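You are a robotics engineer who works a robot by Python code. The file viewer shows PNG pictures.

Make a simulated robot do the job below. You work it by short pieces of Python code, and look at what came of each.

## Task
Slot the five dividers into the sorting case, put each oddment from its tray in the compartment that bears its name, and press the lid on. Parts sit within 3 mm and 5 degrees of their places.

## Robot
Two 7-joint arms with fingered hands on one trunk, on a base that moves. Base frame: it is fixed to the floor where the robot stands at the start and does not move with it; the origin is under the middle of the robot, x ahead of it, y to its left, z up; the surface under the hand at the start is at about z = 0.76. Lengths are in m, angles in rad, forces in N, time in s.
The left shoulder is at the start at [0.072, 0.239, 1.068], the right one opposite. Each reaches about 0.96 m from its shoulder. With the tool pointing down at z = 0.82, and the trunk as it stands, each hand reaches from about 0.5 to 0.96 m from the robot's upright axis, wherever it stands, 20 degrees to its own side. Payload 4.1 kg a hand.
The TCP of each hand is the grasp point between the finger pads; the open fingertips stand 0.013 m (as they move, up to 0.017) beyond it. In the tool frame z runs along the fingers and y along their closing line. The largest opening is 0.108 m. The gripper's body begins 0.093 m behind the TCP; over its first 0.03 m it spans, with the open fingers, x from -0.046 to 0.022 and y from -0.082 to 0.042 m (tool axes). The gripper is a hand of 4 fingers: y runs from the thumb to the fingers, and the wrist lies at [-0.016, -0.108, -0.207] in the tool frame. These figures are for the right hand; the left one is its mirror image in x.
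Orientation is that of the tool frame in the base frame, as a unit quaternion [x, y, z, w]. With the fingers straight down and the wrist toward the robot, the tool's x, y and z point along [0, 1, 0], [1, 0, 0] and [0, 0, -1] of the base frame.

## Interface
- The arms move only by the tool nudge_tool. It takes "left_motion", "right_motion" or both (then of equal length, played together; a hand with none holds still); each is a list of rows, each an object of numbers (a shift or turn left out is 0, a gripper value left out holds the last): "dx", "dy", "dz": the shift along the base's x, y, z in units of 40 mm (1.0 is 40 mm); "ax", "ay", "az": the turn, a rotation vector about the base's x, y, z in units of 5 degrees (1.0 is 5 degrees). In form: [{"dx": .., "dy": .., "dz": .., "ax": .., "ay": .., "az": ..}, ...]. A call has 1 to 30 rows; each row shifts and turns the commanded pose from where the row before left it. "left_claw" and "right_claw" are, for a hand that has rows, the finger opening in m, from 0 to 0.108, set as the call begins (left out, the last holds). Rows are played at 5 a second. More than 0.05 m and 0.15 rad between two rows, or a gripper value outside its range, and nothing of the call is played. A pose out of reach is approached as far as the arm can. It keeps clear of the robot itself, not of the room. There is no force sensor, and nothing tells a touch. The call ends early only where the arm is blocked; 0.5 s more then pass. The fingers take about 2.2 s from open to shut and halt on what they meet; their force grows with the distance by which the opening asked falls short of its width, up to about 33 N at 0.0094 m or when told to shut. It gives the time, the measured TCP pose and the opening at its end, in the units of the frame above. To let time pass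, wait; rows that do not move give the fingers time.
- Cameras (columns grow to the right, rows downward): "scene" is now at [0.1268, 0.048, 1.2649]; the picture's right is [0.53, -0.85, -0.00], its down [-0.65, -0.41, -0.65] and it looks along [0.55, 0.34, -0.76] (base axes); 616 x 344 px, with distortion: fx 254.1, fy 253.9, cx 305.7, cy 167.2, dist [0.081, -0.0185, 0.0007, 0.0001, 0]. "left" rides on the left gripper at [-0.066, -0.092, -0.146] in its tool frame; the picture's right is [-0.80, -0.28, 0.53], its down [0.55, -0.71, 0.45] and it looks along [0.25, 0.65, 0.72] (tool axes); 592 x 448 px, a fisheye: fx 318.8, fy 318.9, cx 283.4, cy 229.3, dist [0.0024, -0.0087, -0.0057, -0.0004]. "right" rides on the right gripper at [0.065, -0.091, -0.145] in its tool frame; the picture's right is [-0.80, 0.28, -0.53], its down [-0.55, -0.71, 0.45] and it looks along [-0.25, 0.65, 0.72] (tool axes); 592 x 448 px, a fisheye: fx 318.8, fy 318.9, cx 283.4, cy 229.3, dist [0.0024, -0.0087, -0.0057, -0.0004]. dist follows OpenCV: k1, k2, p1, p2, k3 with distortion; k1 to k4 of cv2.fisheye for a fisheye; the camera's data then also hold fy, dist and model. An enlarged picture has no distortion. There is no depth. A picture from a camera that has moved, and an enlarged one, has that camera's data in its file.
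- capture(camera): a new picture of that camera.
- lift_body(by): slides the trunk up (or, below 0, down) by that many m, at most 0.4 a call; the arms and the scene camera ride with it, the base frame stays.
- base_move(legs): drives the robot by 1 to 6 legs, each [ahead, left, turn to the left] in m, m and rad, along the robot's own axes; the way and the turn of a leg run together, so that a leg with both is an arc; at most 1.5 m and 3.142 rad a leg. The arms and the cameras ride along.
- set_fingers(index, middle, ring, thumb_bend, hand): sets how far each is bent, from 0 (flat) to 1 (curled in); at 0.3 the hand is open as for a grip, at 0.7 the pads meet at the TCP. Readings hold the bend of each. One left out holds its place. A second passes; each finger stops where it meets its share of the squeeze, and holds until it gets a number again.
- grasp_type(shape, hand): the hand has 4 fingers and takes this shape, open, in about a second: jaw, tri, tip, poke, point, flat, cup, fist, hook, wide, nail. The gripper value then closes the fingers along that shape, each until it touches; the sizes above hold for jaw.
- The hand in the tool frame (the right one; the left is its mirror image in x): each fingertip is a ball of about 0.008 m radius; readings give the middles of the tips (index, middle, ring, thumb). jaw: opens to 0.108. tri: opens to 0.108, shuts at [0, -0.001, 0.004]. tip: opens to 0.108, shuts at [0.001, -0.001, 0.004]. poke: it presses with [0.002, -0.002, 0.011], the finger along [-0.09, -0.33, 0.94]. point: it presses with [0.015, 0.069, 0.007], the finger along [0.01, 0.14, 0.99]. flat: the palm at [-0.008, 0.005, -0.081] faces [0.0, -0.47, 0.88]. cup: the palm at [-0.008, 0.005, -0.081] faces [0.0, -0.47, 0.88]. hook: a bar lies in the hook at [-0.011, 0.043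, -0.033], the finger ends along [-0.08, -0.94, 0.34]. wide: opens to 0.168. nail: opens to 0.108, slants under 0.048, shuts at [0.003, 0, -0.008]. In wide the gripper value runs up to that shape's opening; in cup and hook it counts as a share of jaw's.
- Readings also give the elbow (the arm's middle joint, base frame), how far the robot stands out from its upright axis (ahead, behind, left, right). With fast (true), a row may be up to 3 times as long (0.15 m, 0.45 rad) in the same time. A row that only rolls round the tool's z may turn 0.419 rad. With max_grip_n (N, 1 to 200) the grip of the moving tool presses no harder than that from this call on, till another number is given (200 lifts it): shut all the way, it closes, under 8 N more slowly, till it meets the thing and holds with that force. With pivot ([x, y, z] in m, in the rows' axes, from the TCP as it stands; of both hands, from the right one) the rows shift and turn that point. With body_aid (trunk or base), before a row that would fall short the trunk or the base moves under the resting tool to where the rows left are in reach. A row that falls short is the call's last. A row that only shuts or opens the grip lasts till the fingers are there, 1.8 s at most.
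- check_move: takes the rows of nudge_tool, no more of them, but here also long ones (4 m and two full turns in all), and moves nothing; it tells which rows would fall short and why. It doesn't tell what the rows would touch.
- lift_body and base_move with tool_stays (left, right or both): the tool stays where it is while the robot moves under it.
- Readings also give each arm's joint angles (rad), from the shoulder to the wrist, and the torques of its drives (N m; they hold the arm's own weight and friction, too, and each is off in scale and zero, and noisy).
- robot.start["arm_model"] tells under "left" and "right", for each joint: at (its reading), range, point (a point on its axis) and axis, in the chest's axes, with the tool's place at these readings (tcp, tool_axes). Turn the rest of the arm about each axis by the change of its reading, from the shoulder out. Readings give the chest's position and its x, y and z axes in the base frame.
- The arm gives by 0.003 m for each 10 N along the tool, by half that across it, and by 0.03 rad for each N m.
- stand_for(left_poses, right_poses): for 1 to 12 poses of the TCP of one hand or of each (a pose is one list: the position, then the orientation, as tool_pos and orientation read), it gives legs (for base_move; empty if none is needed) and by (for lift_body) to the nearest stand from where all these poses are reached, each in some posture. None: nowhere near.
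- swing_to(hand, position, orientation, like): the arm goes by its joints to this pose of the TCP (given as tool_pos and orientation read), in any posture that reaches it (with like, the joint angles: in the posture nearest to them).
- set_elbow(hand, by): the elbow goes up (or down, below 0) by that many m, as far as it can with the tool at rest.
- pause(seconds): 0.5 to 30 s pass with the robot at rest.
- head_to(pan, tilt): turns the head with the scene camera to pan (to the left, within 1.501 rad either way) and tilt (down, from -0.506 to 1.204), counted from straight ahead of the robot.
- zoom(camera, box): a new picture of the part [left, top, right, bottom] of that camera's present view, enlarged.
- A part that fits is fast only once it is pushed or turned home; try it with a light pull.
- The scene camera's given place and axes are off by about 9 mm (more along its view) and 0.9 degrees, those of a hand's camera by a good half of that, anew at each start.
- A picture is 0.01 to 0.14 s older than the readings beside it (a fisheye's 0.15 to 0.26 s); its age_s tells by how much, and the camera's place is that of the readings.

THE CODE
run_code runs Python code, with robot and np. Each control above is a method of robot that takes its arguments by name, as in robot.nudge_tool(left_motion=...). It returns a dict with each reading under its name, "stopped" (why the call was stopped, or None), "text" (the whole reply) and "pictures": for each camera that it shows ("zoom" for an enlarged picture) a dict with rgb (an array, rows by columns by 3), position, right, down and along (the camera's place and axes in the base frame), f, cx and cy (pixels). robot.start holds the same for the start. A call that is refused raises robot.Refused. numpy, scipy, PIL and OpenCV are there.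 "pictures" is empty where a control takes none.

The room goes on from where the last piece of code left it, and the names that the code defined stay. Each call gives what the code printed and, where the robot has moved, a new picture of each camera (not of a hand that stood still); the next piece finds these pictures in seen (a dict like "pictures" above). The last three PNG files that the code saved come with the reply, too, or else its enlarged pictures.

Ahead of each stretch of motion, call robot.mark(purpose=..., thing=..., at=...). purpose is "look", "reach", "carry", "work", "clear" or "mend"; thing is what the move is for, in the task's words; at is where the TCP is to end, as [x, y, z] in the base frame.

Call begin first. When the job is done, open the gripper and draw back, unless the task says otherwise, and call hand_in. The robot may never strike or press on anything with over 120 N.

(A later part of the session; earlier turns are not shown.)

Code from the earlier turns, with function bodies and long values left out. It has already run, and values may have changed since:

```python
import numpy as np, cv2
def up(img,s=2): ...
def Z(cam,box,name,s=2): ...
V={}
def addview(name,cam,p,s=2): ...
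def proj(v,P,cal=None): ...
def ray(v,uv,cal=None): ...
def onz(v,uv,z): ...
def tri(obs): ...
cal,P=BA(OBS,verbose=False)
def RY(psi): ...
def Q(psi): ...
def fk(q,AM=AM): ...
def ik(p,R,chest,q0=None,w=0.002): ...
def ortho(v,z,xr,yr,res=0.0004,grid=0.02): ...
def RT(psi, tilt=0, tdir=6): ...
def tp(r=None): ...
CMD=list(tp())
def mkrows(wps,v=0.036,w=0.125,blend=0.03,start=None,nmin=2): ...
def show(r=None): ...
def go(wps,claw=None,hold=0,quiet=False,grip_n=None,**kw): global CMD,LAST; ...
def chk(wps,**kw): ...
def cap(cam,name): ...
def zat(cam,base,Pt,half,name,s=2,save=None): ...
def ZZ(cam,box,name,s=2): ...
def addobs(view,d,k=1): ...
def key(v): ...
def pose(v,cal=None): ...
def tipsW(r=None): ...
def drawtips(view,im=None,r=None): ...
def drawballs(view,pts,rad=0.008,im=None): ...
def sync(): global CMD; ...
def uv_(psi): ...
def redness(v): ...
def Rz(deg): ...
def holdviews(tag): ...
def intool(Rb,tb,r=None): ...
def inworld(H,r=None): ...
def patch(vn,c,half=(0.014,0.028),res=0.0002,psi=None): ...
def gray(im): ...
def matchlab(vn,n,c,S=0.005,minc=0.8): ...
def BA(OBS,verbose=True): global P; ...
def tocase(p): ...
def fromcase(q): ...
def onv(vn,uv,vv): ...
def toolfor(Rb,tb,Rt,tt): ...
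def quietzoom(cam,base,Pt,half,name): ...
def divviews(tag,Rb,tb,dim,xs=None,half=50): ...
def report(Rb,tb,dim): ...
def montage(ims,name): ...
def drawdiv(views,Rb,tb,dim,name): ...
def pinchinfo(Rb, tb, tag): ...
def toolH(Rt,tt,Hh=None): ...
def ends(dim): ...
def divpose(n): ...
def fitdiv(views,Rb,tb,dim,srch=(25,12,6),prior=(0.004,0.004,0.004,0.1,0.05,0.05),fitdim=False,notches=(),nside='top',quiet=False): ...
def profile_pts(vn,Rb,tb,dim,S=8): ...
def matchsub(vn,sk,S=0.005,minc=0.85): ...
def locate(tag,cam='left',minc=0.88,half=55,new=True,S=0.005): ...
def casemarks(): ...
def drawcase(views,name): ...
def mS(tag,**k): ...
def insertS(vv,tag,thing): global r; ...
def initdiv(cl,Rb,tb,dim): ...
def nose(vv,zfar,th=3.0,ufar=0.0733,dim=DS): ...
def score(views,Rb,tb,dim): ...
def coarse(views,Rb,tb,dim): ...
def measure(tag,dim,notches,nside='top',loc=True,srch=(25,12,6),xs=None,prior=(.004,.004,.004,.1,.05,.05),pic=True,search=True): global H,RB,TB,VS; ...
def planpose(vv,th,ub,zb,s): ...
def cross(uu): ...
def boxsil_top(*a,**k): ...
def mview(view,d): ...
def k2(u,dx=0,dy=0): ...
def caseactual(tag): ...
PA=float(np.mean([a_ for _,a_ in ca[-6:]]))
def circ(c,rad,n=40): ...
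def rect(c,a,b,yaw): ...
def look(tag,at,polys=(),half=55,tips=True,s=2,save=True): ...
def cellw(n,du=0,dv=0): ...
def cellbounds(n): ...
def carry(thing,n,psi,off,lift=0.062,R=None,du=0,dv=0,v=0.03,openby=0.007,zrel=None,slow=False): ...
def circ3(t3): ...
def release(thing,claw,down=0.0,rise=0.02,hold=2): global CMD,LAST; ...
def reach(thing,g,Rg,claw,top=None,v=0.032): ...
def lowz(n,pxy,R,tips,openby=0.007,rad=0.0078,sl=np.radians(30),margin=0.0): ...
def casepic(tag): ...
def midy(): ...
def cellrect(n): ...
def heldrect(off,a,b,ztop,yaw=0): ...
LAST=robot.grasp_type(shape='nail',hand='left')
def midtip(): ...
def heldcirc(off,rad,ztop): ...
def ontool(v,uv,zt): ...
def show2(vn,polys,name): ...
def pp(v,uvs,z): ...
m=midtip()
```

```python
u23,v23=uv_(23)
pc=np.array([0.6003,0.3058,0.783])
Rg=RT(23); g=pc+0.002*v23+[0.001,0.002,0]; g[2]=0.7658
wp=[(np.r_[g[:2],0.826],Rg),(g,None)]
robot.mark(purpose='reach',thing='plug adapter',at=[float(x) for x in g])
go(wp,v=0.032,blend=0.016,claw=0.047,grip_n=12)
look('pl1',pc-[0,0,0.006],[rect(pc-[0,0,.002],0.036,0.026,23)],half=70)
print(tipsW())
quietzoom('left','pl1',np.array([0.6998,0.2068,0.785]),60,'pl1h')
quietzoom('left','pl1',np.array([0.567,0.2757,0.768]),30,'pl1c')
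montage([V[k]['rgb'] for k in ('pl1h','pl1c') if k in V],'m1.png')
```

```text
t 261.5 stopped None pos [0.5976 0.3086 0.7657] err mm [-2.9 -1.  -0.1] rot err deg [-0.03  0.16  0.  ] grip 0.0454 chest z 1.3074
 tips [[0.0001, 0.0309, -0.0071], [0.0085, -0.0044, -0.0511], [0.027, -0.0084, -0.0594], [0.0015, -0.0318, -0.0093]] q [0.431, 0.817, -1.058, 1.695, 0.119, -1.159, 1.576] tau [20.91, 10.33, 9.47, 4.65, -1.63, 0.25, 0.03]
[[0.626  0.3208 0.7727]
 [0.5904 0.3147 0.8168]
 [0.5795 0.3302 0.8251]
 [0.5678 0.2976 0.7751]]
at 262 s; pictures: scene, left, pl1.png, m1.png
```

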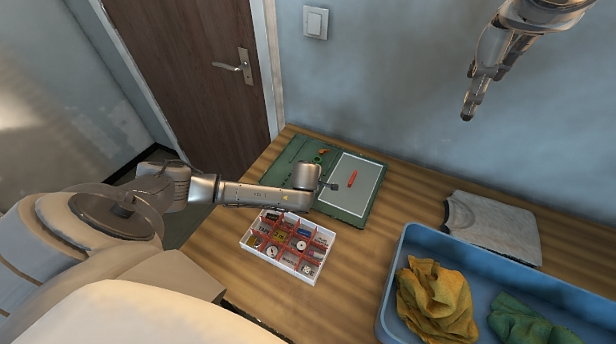

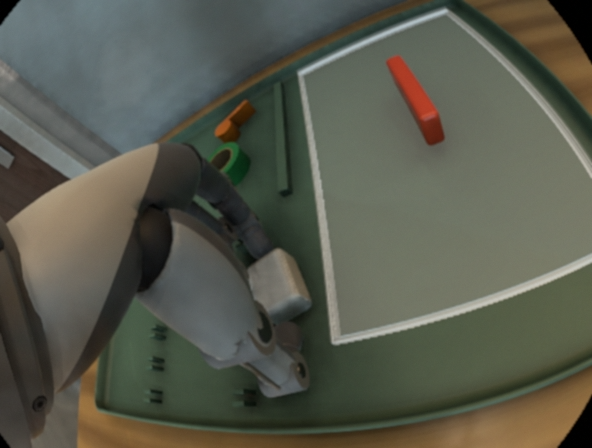

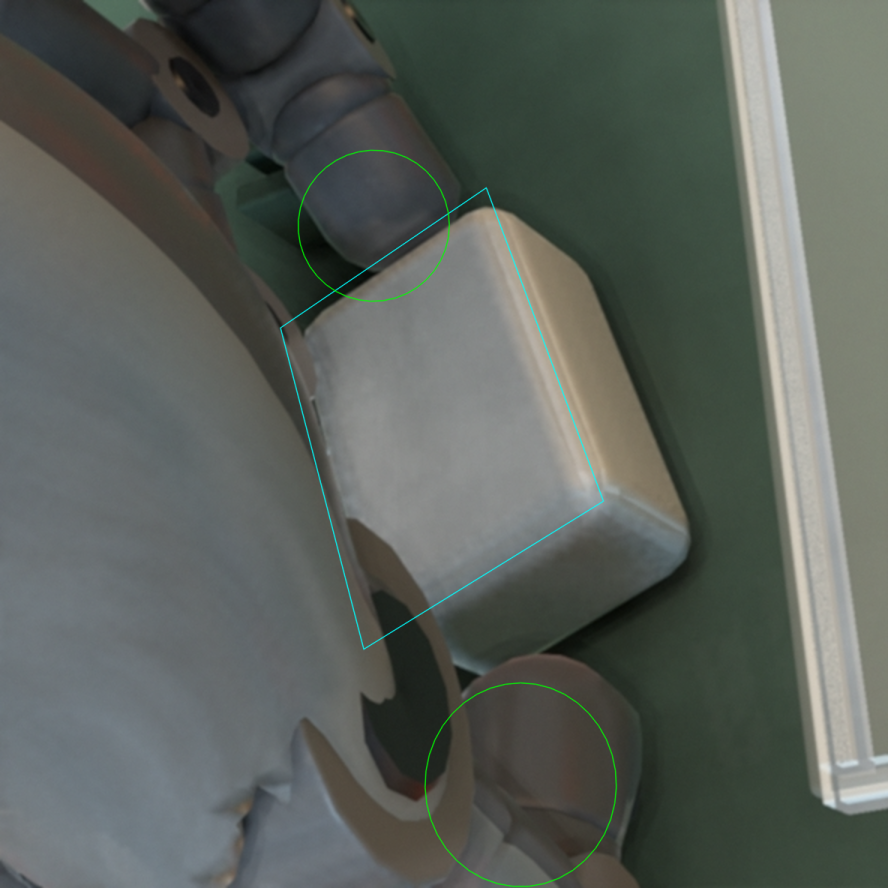

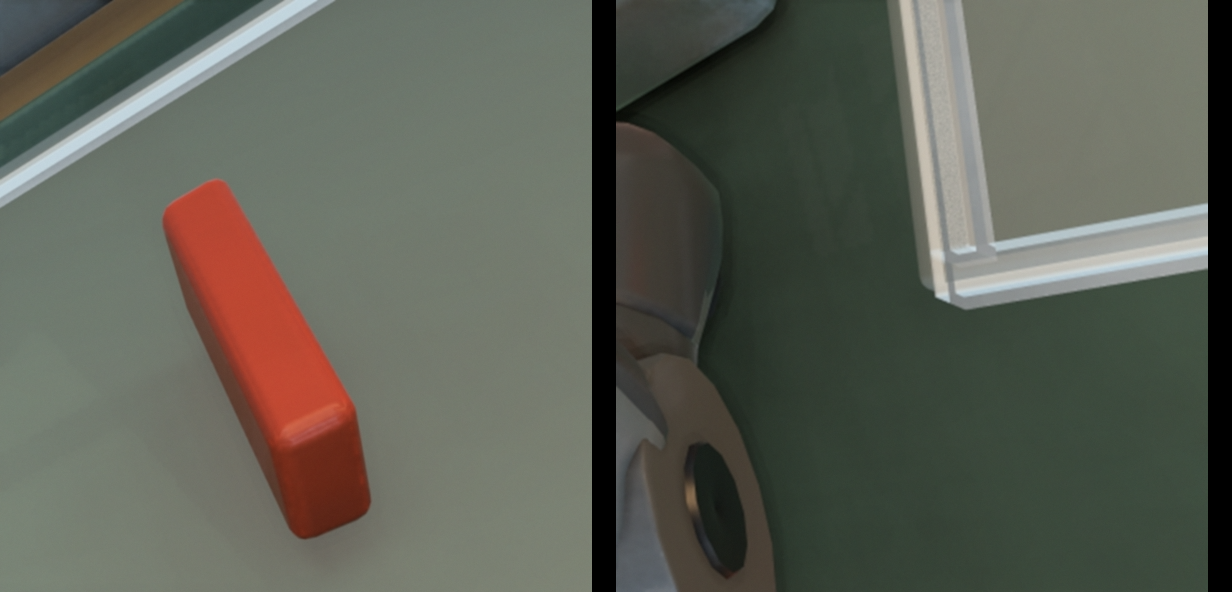

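```python
go([(CMD[0]+[0.0012,0.0003,0.0012],None)],nmin=1,claw=0.0,hold=4,grip_n=7)
print(tipsW())
if 0.029<LAST['left_grip_width']<0.039:
    robot.mark(purpose='carry',thing='plug adapter',at=[float(x) for x in cellw('plug')])
    go([(CMD[0]+[0,0,0.024],None)],v=0.008)
m=midtip()
look('pl2',tp()[0]+[0,0,.005],[heldrect((m[0]-0.002,m[1]),0.026,0.036,-0.014)],half=60)
```

```text
t 263.0 stopped None pos [0.6    0.3093 0.7672] err mm [-1.7 -0.6  0.2] rot err deg [-0.03  0.16  0.  ] grip 0.0318 chest z 1.3074
 tips [[-0.0009, 0.0228, -0.0081], [0.0095, -0.0043, -0.0567], [0.0262, -0.0067, -0.0657], [0.0003, -0.0258, -0.0089]] q [0.433, 0.817, -1.056, 1.695, 0.12, -1.159, 1.574] tau [20.66, 10.76, 9.22, 5.67, -1.6, 0.1, 0.03]
[[0.6214 0.3174 0.7752]
 [0.5925 0.3164 0.8239]
 [0.5838 0.3308 0.8329]
 [0.5762 0.2995 0.7762]]
t 264.7 stopped None pos [0.5999 0.3091 0.7919] err mm [-1.8 -0.8  0.9] rot err deg [-0.03  0.16  0.  ] grip 0.0318 chest z 1.3074
 tips [[-0.0009, 0.0228, -0.0081], [0.009, -0.0029, -0.0624], [0.0272, -0.0041, -0.071], [0.0006, -0.0252, -0.0089]] q [0.44, 0.846, -1.035, 1.763, 0.15, -1.21, 1.557] tau [21.0, 10.55, 9.6, 4.86, -1.61, 0.13, -0.1]
at 265 s; pictures: scene, left, pl2.png
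```

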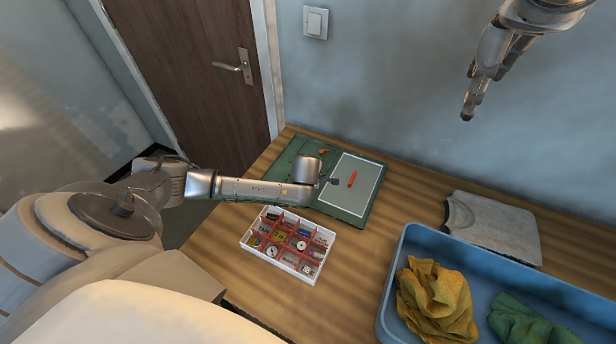

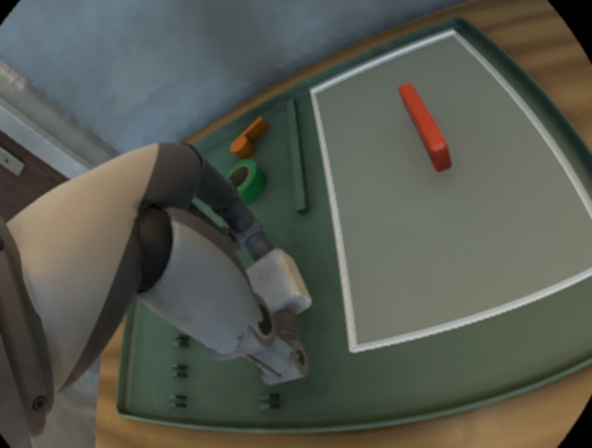

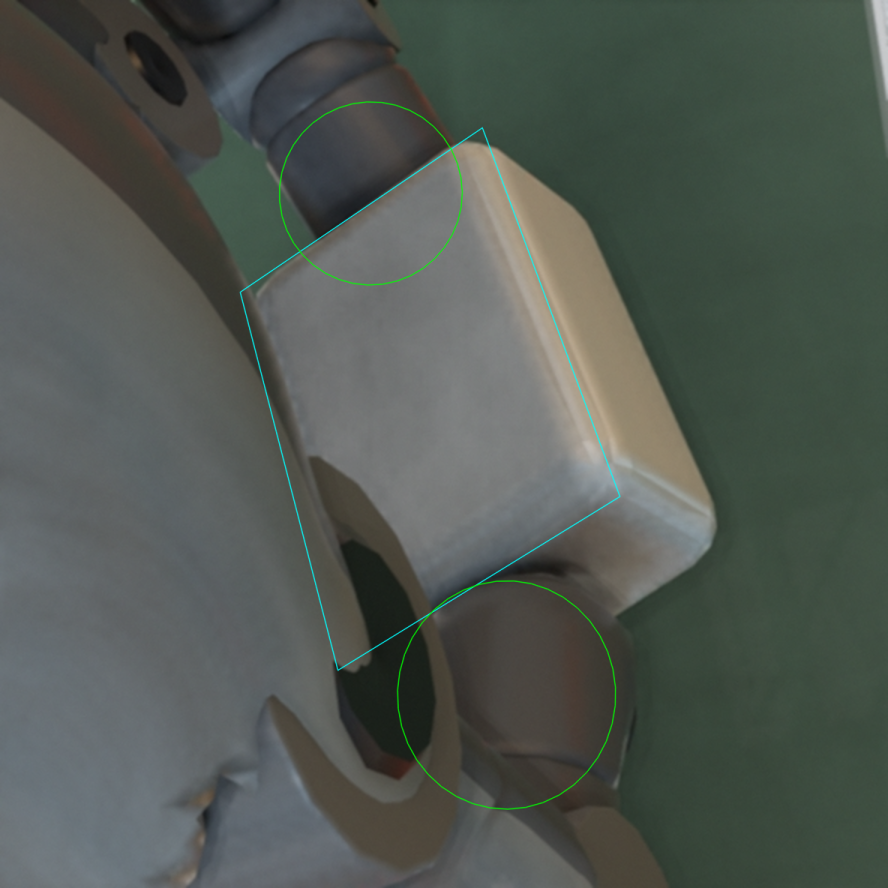

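```python
r=carry('plug adapter','plug',PA,(0.0062,-0.0004),lift=0.038,zrel=0.8028,du=0.001,dv=0.001,v=0.028)
look('pl3',cellw('plug'),[cellrect('plug'),heldrect((0.0062,-0.0004),0.043,0.035,-0.007)],half=70)
print('centre',tp()[0]+tp()[1]@np.array([0.0062,-0.0004,0]),cellw('plug'))
```

```text
to [0.4421 0.1783 0.8028] 12 every row is in reach
t 267.6 stopped None pos [0.4411 0.1773 0.8046] err mm [-1.  -1.   1.8] rot err deg [ 0.25 -0.07  0.29] grip 0.0318 chest z 1.3082
 tips [[-0.0009, 0.0228, -0.0081], [0.009, -0.0029, -0.0624], [0.0265, -0.0045, -0.0708], [0.0006, -0.0252, -0.0089]] q [0.304, 0.801, -1.253, 2.154, -0.14, -1.407, 1.543] tau [13.48, 7.49, 7.32, 7.5, -1.83, 0.33, 0.04]
centre [0.4401 0.1834 0.8046] [0.4402 0.1833 0.8009]
at 268 s; pictures: scene, left, pl3.png
```

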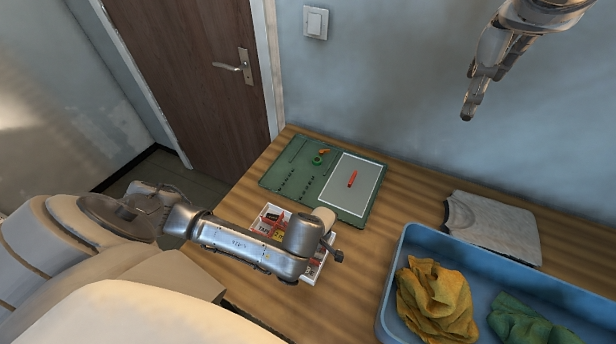

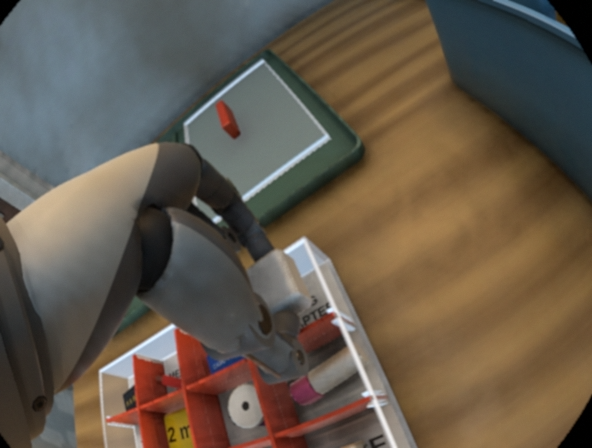

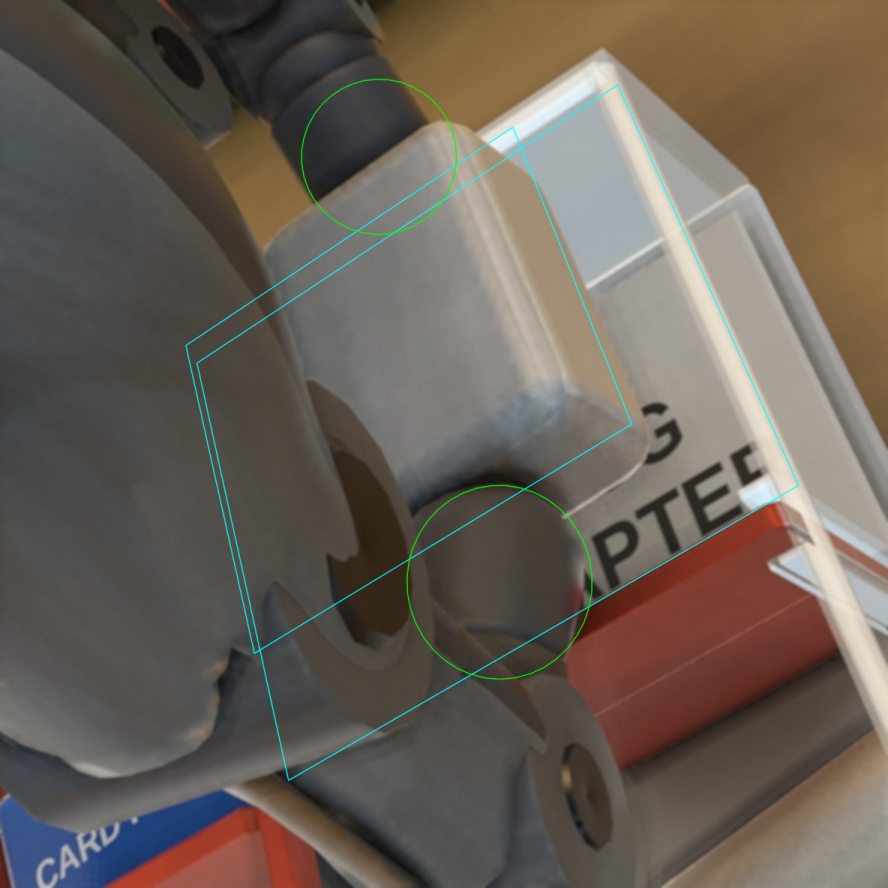

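```python
release('plug adapter',0.043,down=0.001,rise=0.022)
look('pl4',cellw('plug')-np.array([0,0,.02]),half=70,tips=False)
show()
```

```text
released, opening 0.0422
t 269.1 stopped None pos [0.4409 0.1784 0.8258] err mm [-1.2  0.1  2. ] rot err deg [ 0.25 -0.07  0.29] grip 0.0422 chest z 1.3084
 tips [[0.001, 0.0284, -0.0073], [0.0087, -0.0038, -0.0527], [0.0278, -0.0071, -0.0609], [0.0012, -0.0298, -0.0085]] q [0.321, 0.819, -1.248, 2.211, -0.113, -1.452, 1.538] tau [14.36, 7.66, 7.18, 7.02, -1.63, 0.02, -0.01]
at 269 s; pictures: scene, left, pl4.png
```

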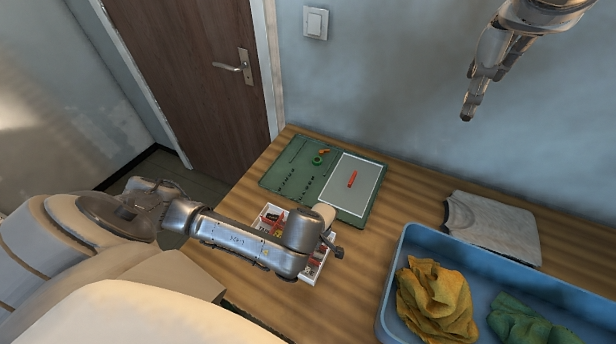

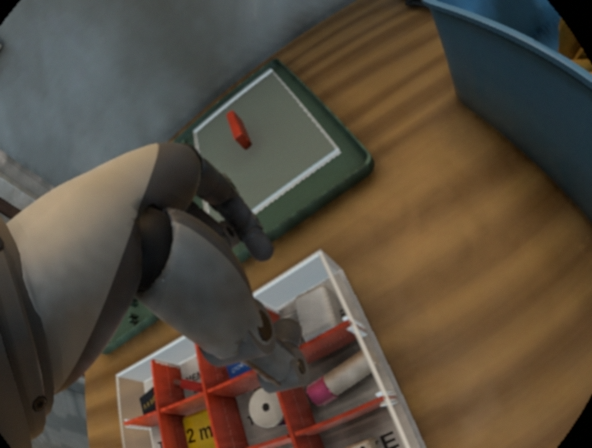

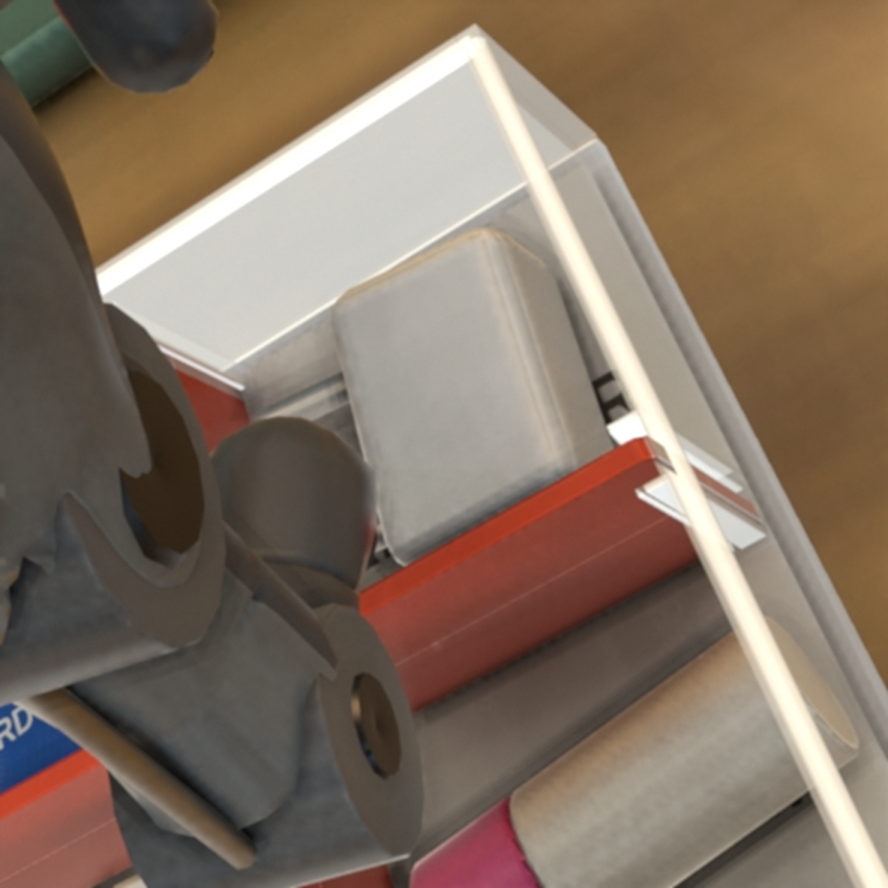

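```python
tc=np.array(P['tape'])+[0,0.0004,0]
Rg=RT(-28); g=tc+[0.0005,0.002,0]+Rg@np.array([0.0005,0,0]); g[2]=0.7662
r=reach('tape',g,Rg,0.049,top=0.826)
look('ta1',tc-[0,0,0.006],[circ(tc,0.0196)],half=70)
print(tipsW())
quietzoom('left','ta1',np.array([0.775,0.367,0.778]),45,'ta1whi')
```

```text
to [0.7176 0.3708 0.7662] 15 every row is in reach
t 273.3 stopped None pos [0.7172 0.3691 0.7664] err mm [-0.4 -1.7  0.2] rot err deg [-0.1  -0.06  0.67] grip 0.0491 chest z 1.3087
 tips [[0.0001, 0.0317, -0.0069], [0.0092, -0.0035, -0.0512], [0.0268, -0.0078, -0.0601], [0.0012, -0.0325, -0.0082]] q [1.0, 0.904, -1.728, 1.199, 1.354, -0.143, 0.251] tau [29.87, 12.64, 8.68, -1.1, -0.71, 1.31, -0.05]
[[0.7454 0.3546 0.7734]
 [0.7183 0.379  0.8176]
 [0.7225 0.3966 0.8265]
 [0.6889 0.3851 0.7745]]
at 273 s; pictures: scene, left, ta1.png
```

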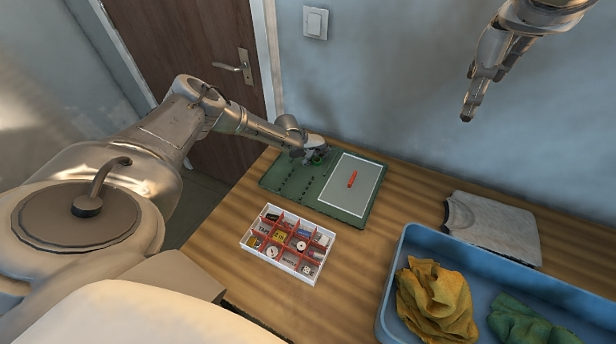

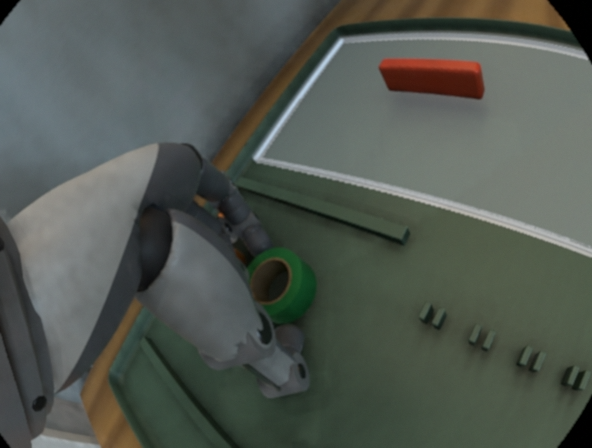

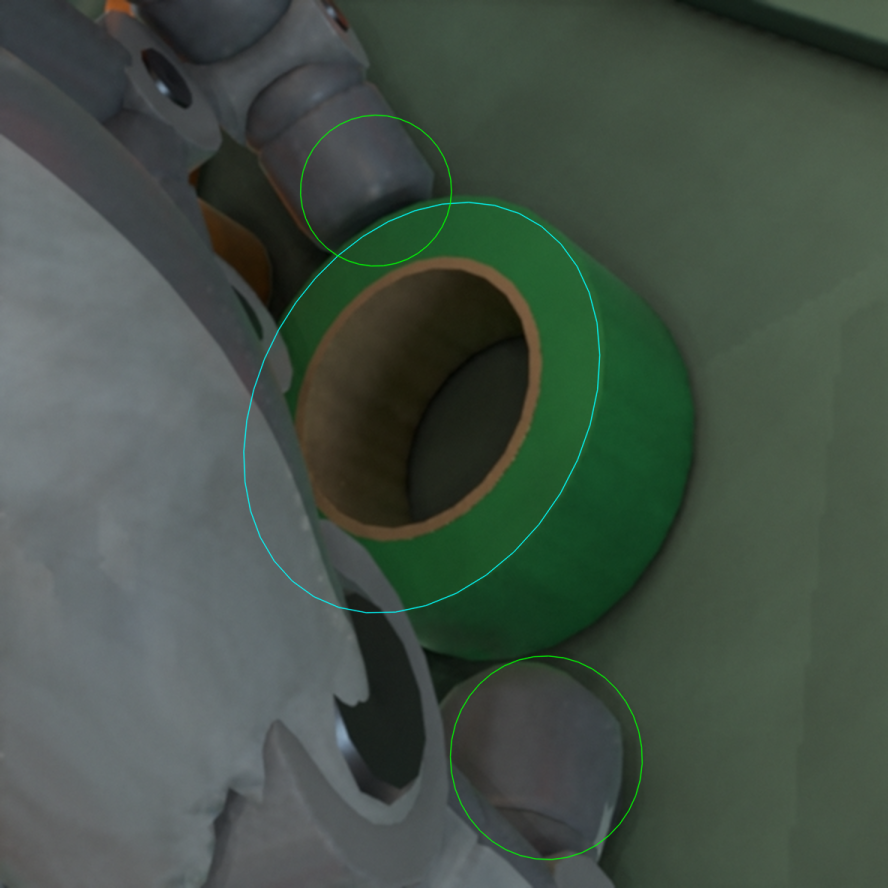

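```python
go([(CMD[0]+CMD[1]@np.array([-0.0014,0,-0.0015]),None)],nmin=1,claw=0.0,hold=4,grip_n=6)
print(tipsW())
if 0.032<LAST['left_grip_width']<0.042:
    robot.mark(purpose='carry',thing='tape',at=[float(x) for x in cellw('tape')])
    go([(CMD[0]+[0,0,0.024],None)],v=0.008)
m=midtip()
look('ta2',tp()[0]+[0,0,.005],[heldcirc((m[0],m[1]),0.0196,-0.0145)],half=60)
quietzoom('left','ta2',np.array([0.6998,0.2068,0.785]),65,'ta2h')
```

```text
t 274.8 stopped None pos [0.7155 0.3684 0.7694] err mm [-1.4 -1.1  1.7] rot err deg [-0.1  -0.06  0.67] grip 0.0333 chest z 1.3087
 tips [[-0.0008, 0.0221, -0.0073], [0.0094, -0.0039, -0.0562], [0.0265, -0.0073, -0.0652], [0.0012, -0.0273, -0.009]] q [0.986, 0.915, -1.703, 1.215, 1.299, -0.154, 0.29] tau [29.69, 12.74, 9.07, -1.0, -0.89, 1.22, 0.06]
[[0.7348 0.3576 0.7767]
 [0.7163 0.3786 0.8256]
 [0.7211 0.3954 0.8346]
 [0.6918 0.382  0.7784]]
t 276.5 stopped None pos [0.7148 0.3678 0.7927] err mm [-2.1 -1.7  1. ] rot err deg [-0.1  -0.06  0.67] grip 0.0333 chest z 1.3087
 tips [[-0.0014, 0.0223, -0.009], [0.0086, -0.0031, -0.063], [0.0271, -0.0064, -0.0708], [0.0012, -0.0273, -0.009]] q [0.986, 0.967, -1.656, 1.293, 1.211, -0.204, 0.358] tau [29.82, 13.53, 9.46, -0.51, -0.88, 1.15, -0.06]
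at 277 s; pictures: scene, left, ta2.png
```

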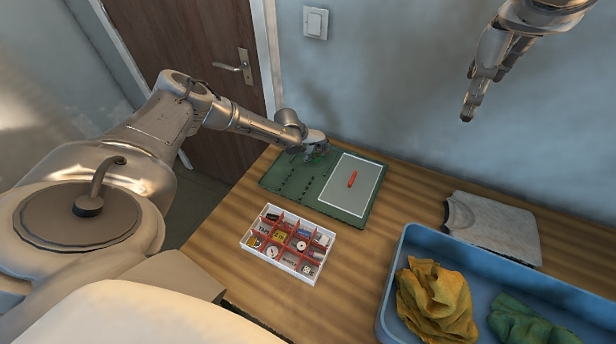

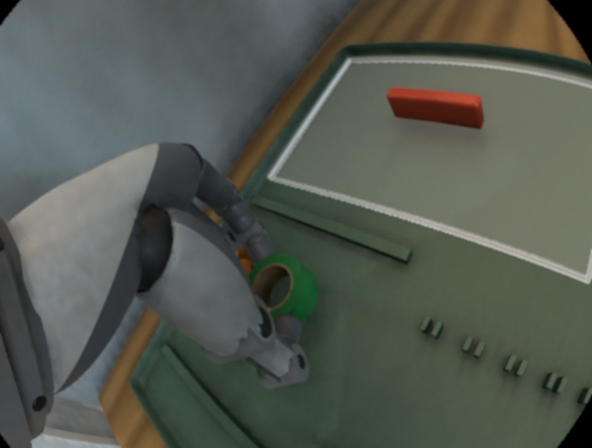

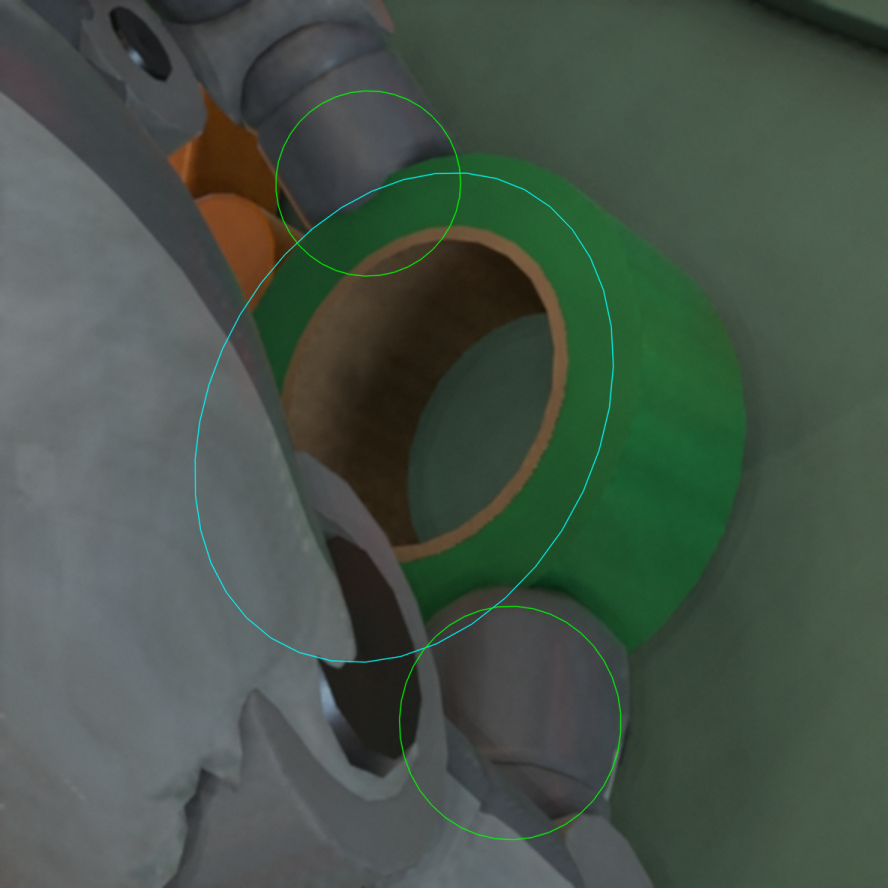

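```python
r=carry('tape','tape',-10,(-0.0015,-0.0012),lift=0.04,zrel=0.8030,du=0.001,dv=0.001,v=0.03)
look('ta3',cellw('tape'),[cellrect('tape'),heldcirc((-0.0015,-0.0012),0.0196,-0.0135),heldcirc((-0.0015,-0.0012),0.0196,0.0045)],half=70)
print('centre',tp()[0]+tp()[1]@np.array([-0.0015,-0.0012,0]),cellw('tape'))
```

```text
to [0.375  0.3609 0.803 ] 16 every row is in reach
t 280.8 stopped None pos [0.3727 0.3603 0.8042] err mm [-2.3 -0.6  1.2] rot err deg [0.   0.   0.18] grip 0.0333 chest z 1.3069
 tips [[-0.0014, 0.0223, -0.009], [0.0086, -0.0031, -0.063], [0.0271, -0.0064, -0.0708], [0.0012, -0.0273, -0.009]] q [-0.101, 1.304, -0.97, 2.162, -0.208, -0.681, 1.405] tau [7.23, 15.79, 7.29, 5.5, -1.2, 0.44, 0.07]
centre [0.3713 0.359  0.8042] [0.3727 0.3586 0.8009]
at 281 s; pictures: scene, left, ta3.png
```

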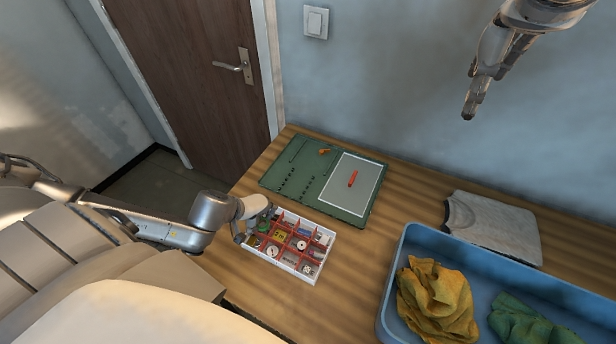

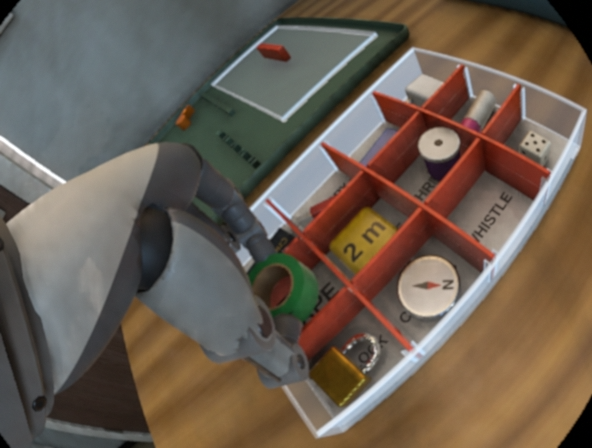

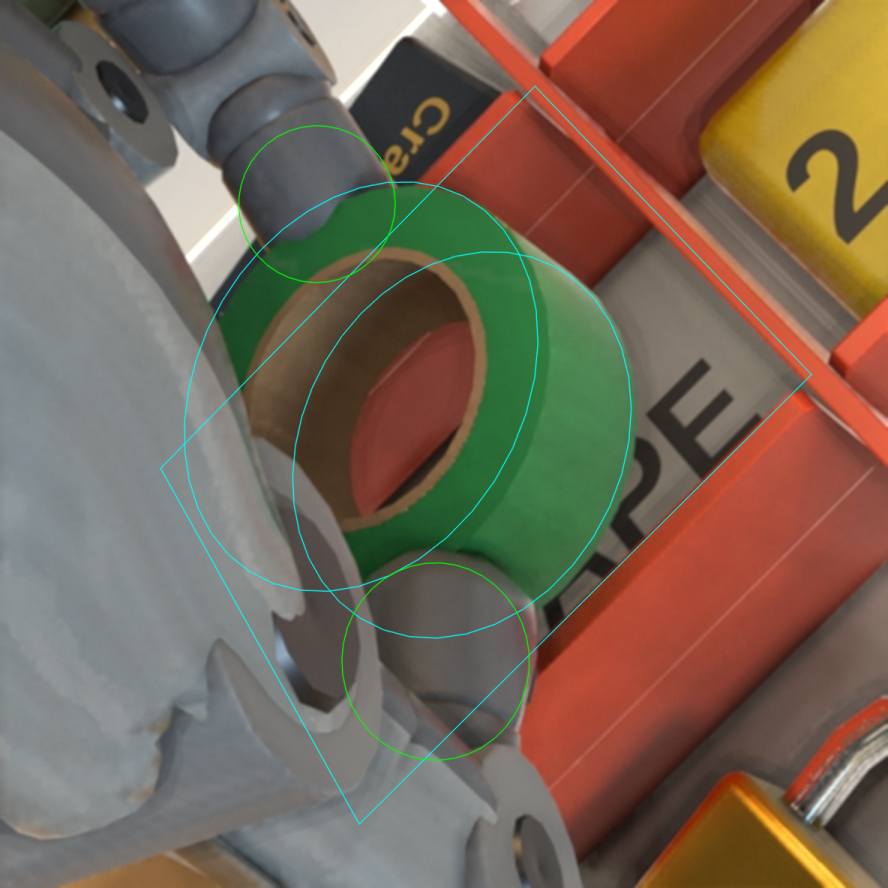

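```python
go([(CMD[0]+[0.0017,0.0,-0.0035],None)],nmin=1)
release('tape',0.046,down=0.0,rise=0.024)
look('ta4',cellw('tape')-np.array([0,0,.02]),half=70,tips=False)
show()
wh=[circ([0.765,0.3763,0.7815],0.0095),np.linspace([0.765,0.3763,0.7815],[0.7917,0.3521,0.7815],5)]
print(pp('me4t',[(718,262),(760,283),(350,455),(445,442)],0.7805))
print(pp('li1whi',k2(np.array([(950-616,136),(985-616,143),(822-616,345),(880-616,316)])),0.7805))
vn=quietzoom('left','ta4',np.array([0.775,0.367,0.778]),30,'ta4whi')
```

```text
t 281.4 stopped None pos [0.3752 0.3609 0.8011] err mm [-1.5 -0.   1.6] rot err deg [0.   0.   0.18] grip 0.0333 chest z 1.3069
 tips [[-0.0014, 0.0223, -0.009], [0.0086, -0.0031, -0.063], [0.0271, -0.0064, -0.0708], [0.0012, -0.0273, -0.009]] q [-0.096, 1.295, -0.972, 2.149, -0.208, -0.677, 1.401] tau [6.76, 15.29, 6.78, 5.98, -1.23, 0.36, 0.01]
released, opening 0.0474
t 283.7 stopped None pos [0.3755 0.3594 0.8239] err mm [-1.2 -1.5  0.4] rot err deg [0.   0.   0.18] grip 0.0474 chest z 1.3069
 tips [[-0.001, 0.0314, -0.0065], [0.009, -0.0039, -0.0512], [0.0271, -0.0078, -0.0599], [0.002, -0.0322, -0.0093]] q [-0.096, 1.347, -0.96, 2.22, -0.176, -0.705, 1.403] tau [6.12, 16.42, 7.31, 6.08, -1.31, 0.47, 0.13]
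[[0.7945, 0.3548], [0.7902, 0.3516], [0.7754, 0.3798], [0.7751, 0.372]]
[[0.7934, 0.3519], [0.7889, 0.3486]]
at 284 s; pictures: scene, left, ta4.png
```

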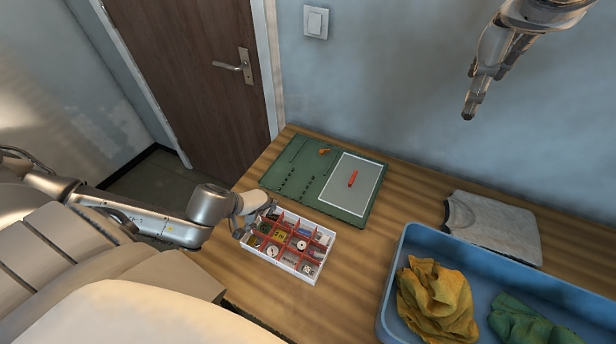

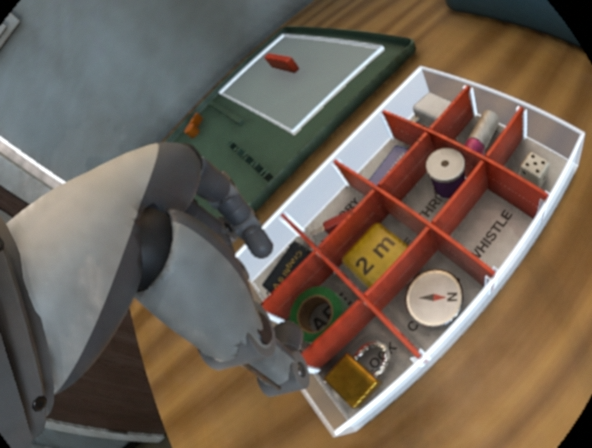

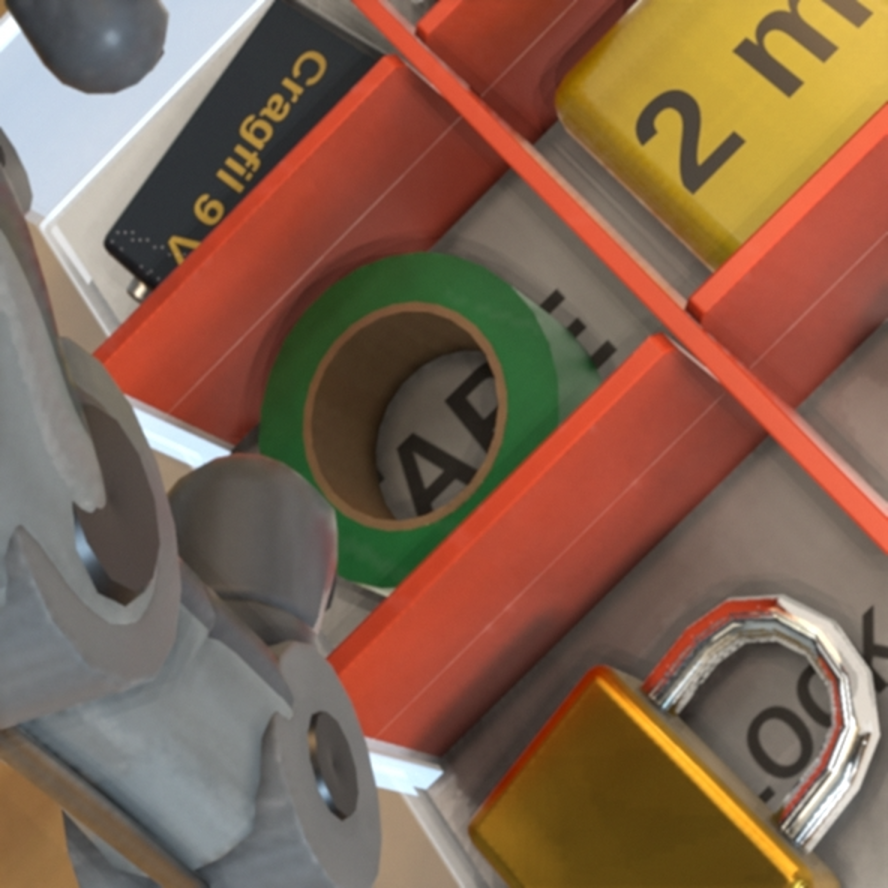

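```python
wc=np.array([0.7652,0.3763,0.7815]); u37,v37=uv_(37.4)
Rg=RT(37.4); g=wc-0.0005*v37+[0.001,0.0016,0]; g[2]=0.7668
r=reach('whistle',g,Rg,0.031,top=0.826)
mp=rect(wc+0.0075*u37-0.0175*v37-[0,0,.001],0.0055,0.035,37.4)
look('wh1',wc-[0,0,0.006]-0.008*v37,[circ(wc,0.0097),mp],half=70)
print(tipsW())
```

```text
to [0.7665 0.3775 0.7668] 17 every row is in reach
t 287.7 stopped None pos [0.7654 0.3747 0.7672] err mm [-1.1 -2.8  0.4] rot err deg [-0.21  0.1   0.5 ] grip 0.0314 chest z 1.3091
 tips [[-0.0015, 0.0242, -0.0079], [0.009, -0.0039, -0.0512], [0.0271, -0.0078, -0.0599], [0.0002, -0.0241, -0.009]] q [0.735, 0.576, -0.993, 0.96, 0.335, -0.986, 1.468] tau [30.25, 10.94, 7.72, 3.76, -1.56, 0.27, 0.06]
[[0.7854 0.3884 0.775 ]
 [0.7569 0.3796 0.8184]
 [0.7427 0.3915 0.8271]
 [0.7463 0.3601 0.7763]]
at 288 s; pictures: scene, left, wh1.png
```

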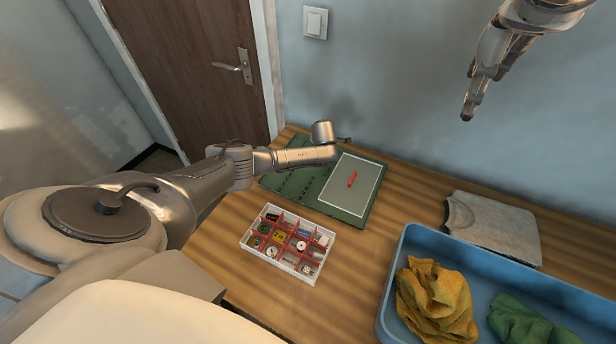

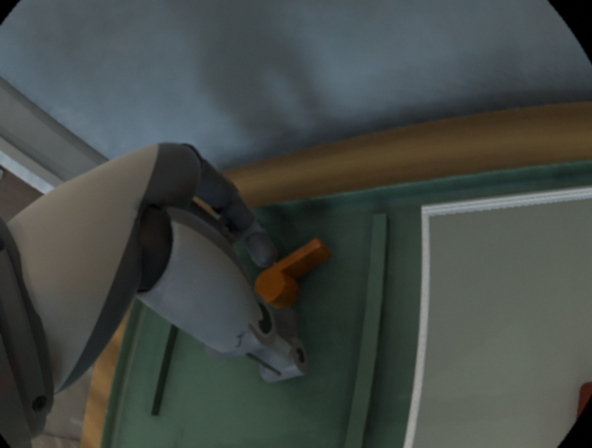

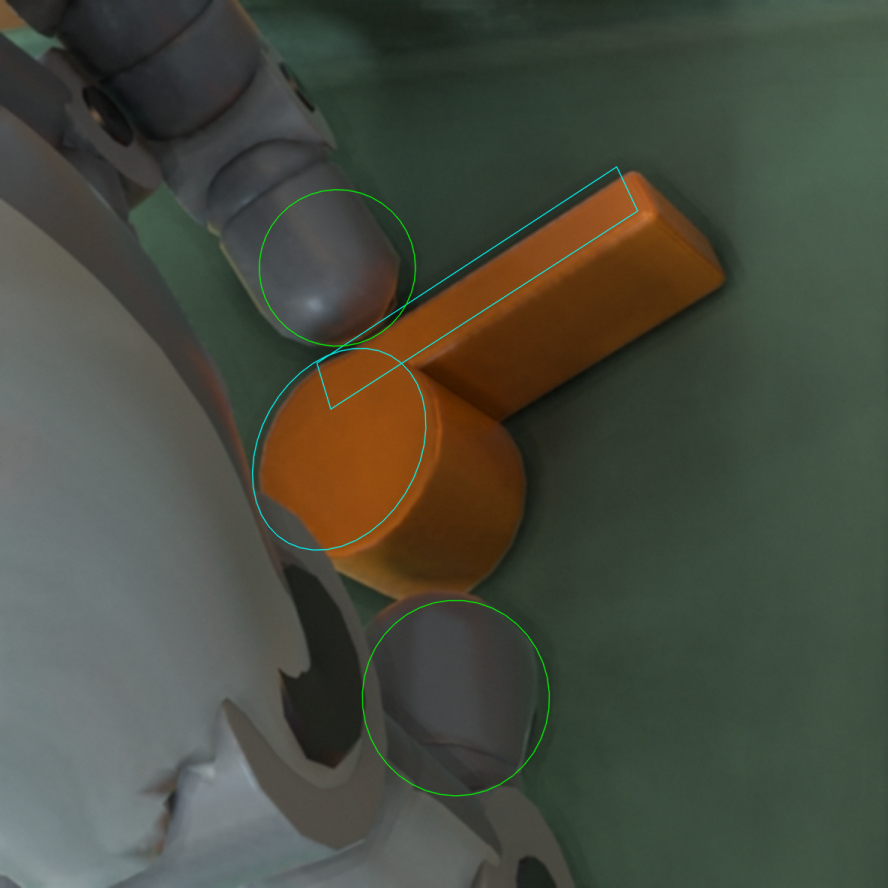

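```python
go([],claw=0.0,hold=5,grip_n=7)
print(tipsW())
if 0.012<LAST['left_grip_width']<0.022:
    robot.mark(purpose='carry',thing='whistle',at=[float(x) for x in cellw('whi')])
    go([(CMD[0]+[0,0,0.024],None)],v=0.008)
m=midtip()
look('wh2',tp()[0]+[0,0,.005]-0.008*v37,[heldcirc((m[0],m[1]),0.0097,-0.014),heldrect((m[0]-0.018,m[1]+0.007),0.036,0.0055,-0.013)],half=65)
```

```text
t 290.0 stopped None pos [0.7653 0.3749 0.7671] err mm [-1.2 -2.6  0.3] rot err deg [-0.1   0.05  0.5 ] grip 0.0165 chest z 1.3091
 tips [[-0.0027, 0.0165, -0.008], [0.0088, -0.0029, -0.0627], [0.0267, -0.0049, -0.0701], [-0.0011, -0.0146, -0.0086]] q [0.735, 0.576, -0.993, 0.96, 0.333, -0.986, 1.468] tau [31.18, 10.4, 7.26, 3.02, -1.44, 0.32, 0.01]
[[0.78   0.3829 0.7751]
 [0.7577 0.3802 0.8298]
 [0.7451 0.3931 0.8372]
 [0.7545 0.3651 0.7757]]
t 292.4 stopped None pos [0.7659 0.375  0.7918] err mm [-0.6 -2.5  1. ] rot err deg [-0.1   0.05  0.5 ] grip 0.0164 chest z 1.3096
 tips [[-0.0027, 0.0165, -0.008], [0.0092, -0.0022, -0.0642], [0.0275, -0.0051, -0.0709], [-0.0011, -0.0146, -0.0086]] q [0.742, 0.623, -0.993, 1.058, 0.356, -1.049, 1.473] tau [30.09, 11.81, 8.25, 3.53, -1.48, 0.16, 0.1]
at 292 s; pictures: scene, left, wh2.png
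```

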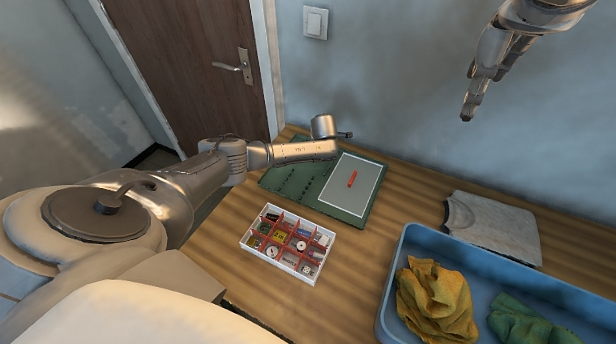

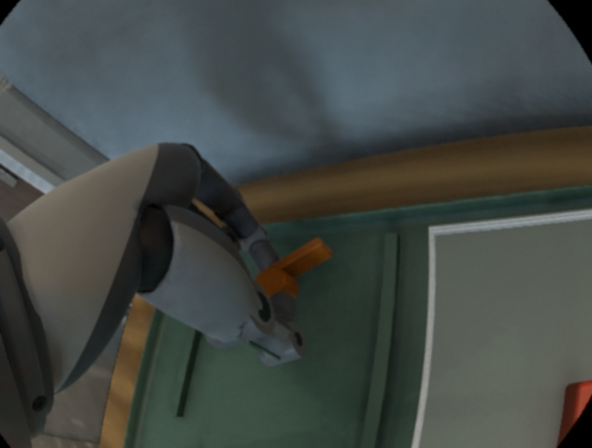

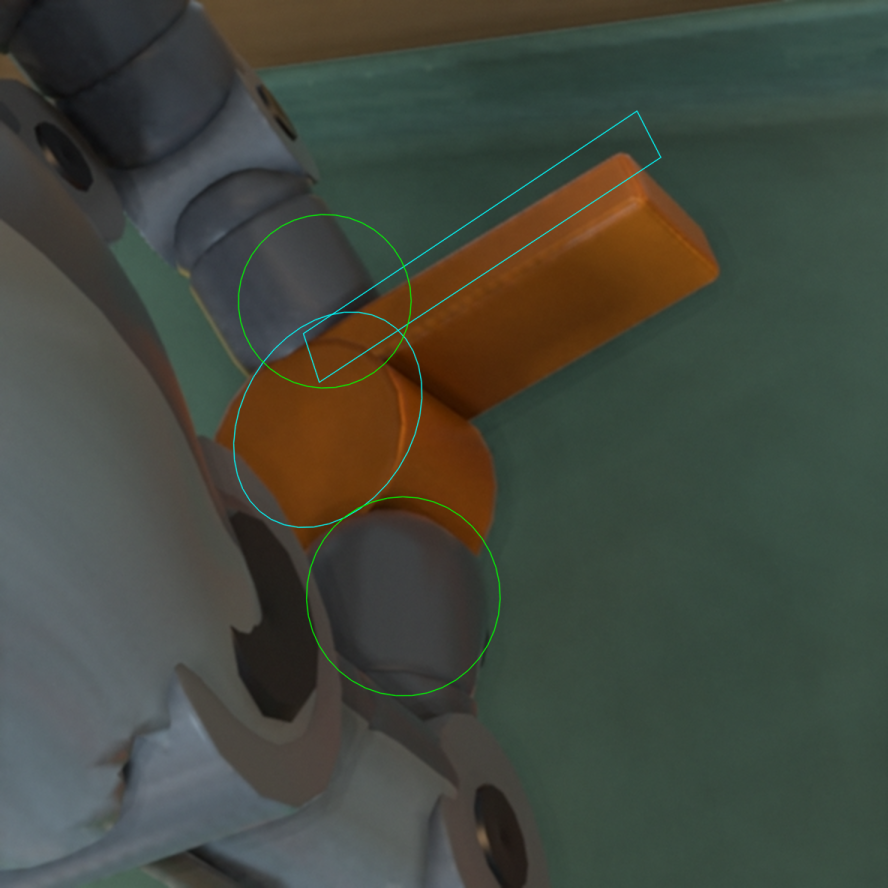

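```python
r=carry('whistle','whi',PA,(-0.013,0.0),lift=0.038,zrel=0.7990,du=0.003,dv=0.001,v=0.032)
look('wh3',cellw('whi'),[cellrect('whi'),heldrect((-0.013,0),0.0465,0.02,0.003)],half=70)
print('centre',tp()[0]+tp()[1]@np.array([-0.013,0,0]),cellw('whi'))
```

```text
to [0.3355 0.2479 0.799 ] 19 every row is in reach
t 297.5 stopped None pos [0.3344 0.2464 0.8006] err mm [-1.1 -1.5  1.6] rot err deg [0.07 0.25 0.53] grip 0.0165 chest z 1.308
 tips [[-0.0027, 0.0165, -0.008], [0.0092, -0.0022, -0.0642], [0.0275, -0.0051, -0.0709], [-0.0011, -0.0146, -0.0086]] q [-0.01, 0.997, -1.22, 2.293, -0.377, -1.285, 1.585] tau [6.74, 11.26, 4.73, 7.5, -1.67, 0.11, -0.03]
centre [0.3358 0.2335 0.8006] [0.3339 0.2337 0.8009]
at 297 s; pictures: scene, left, wh3.png
```

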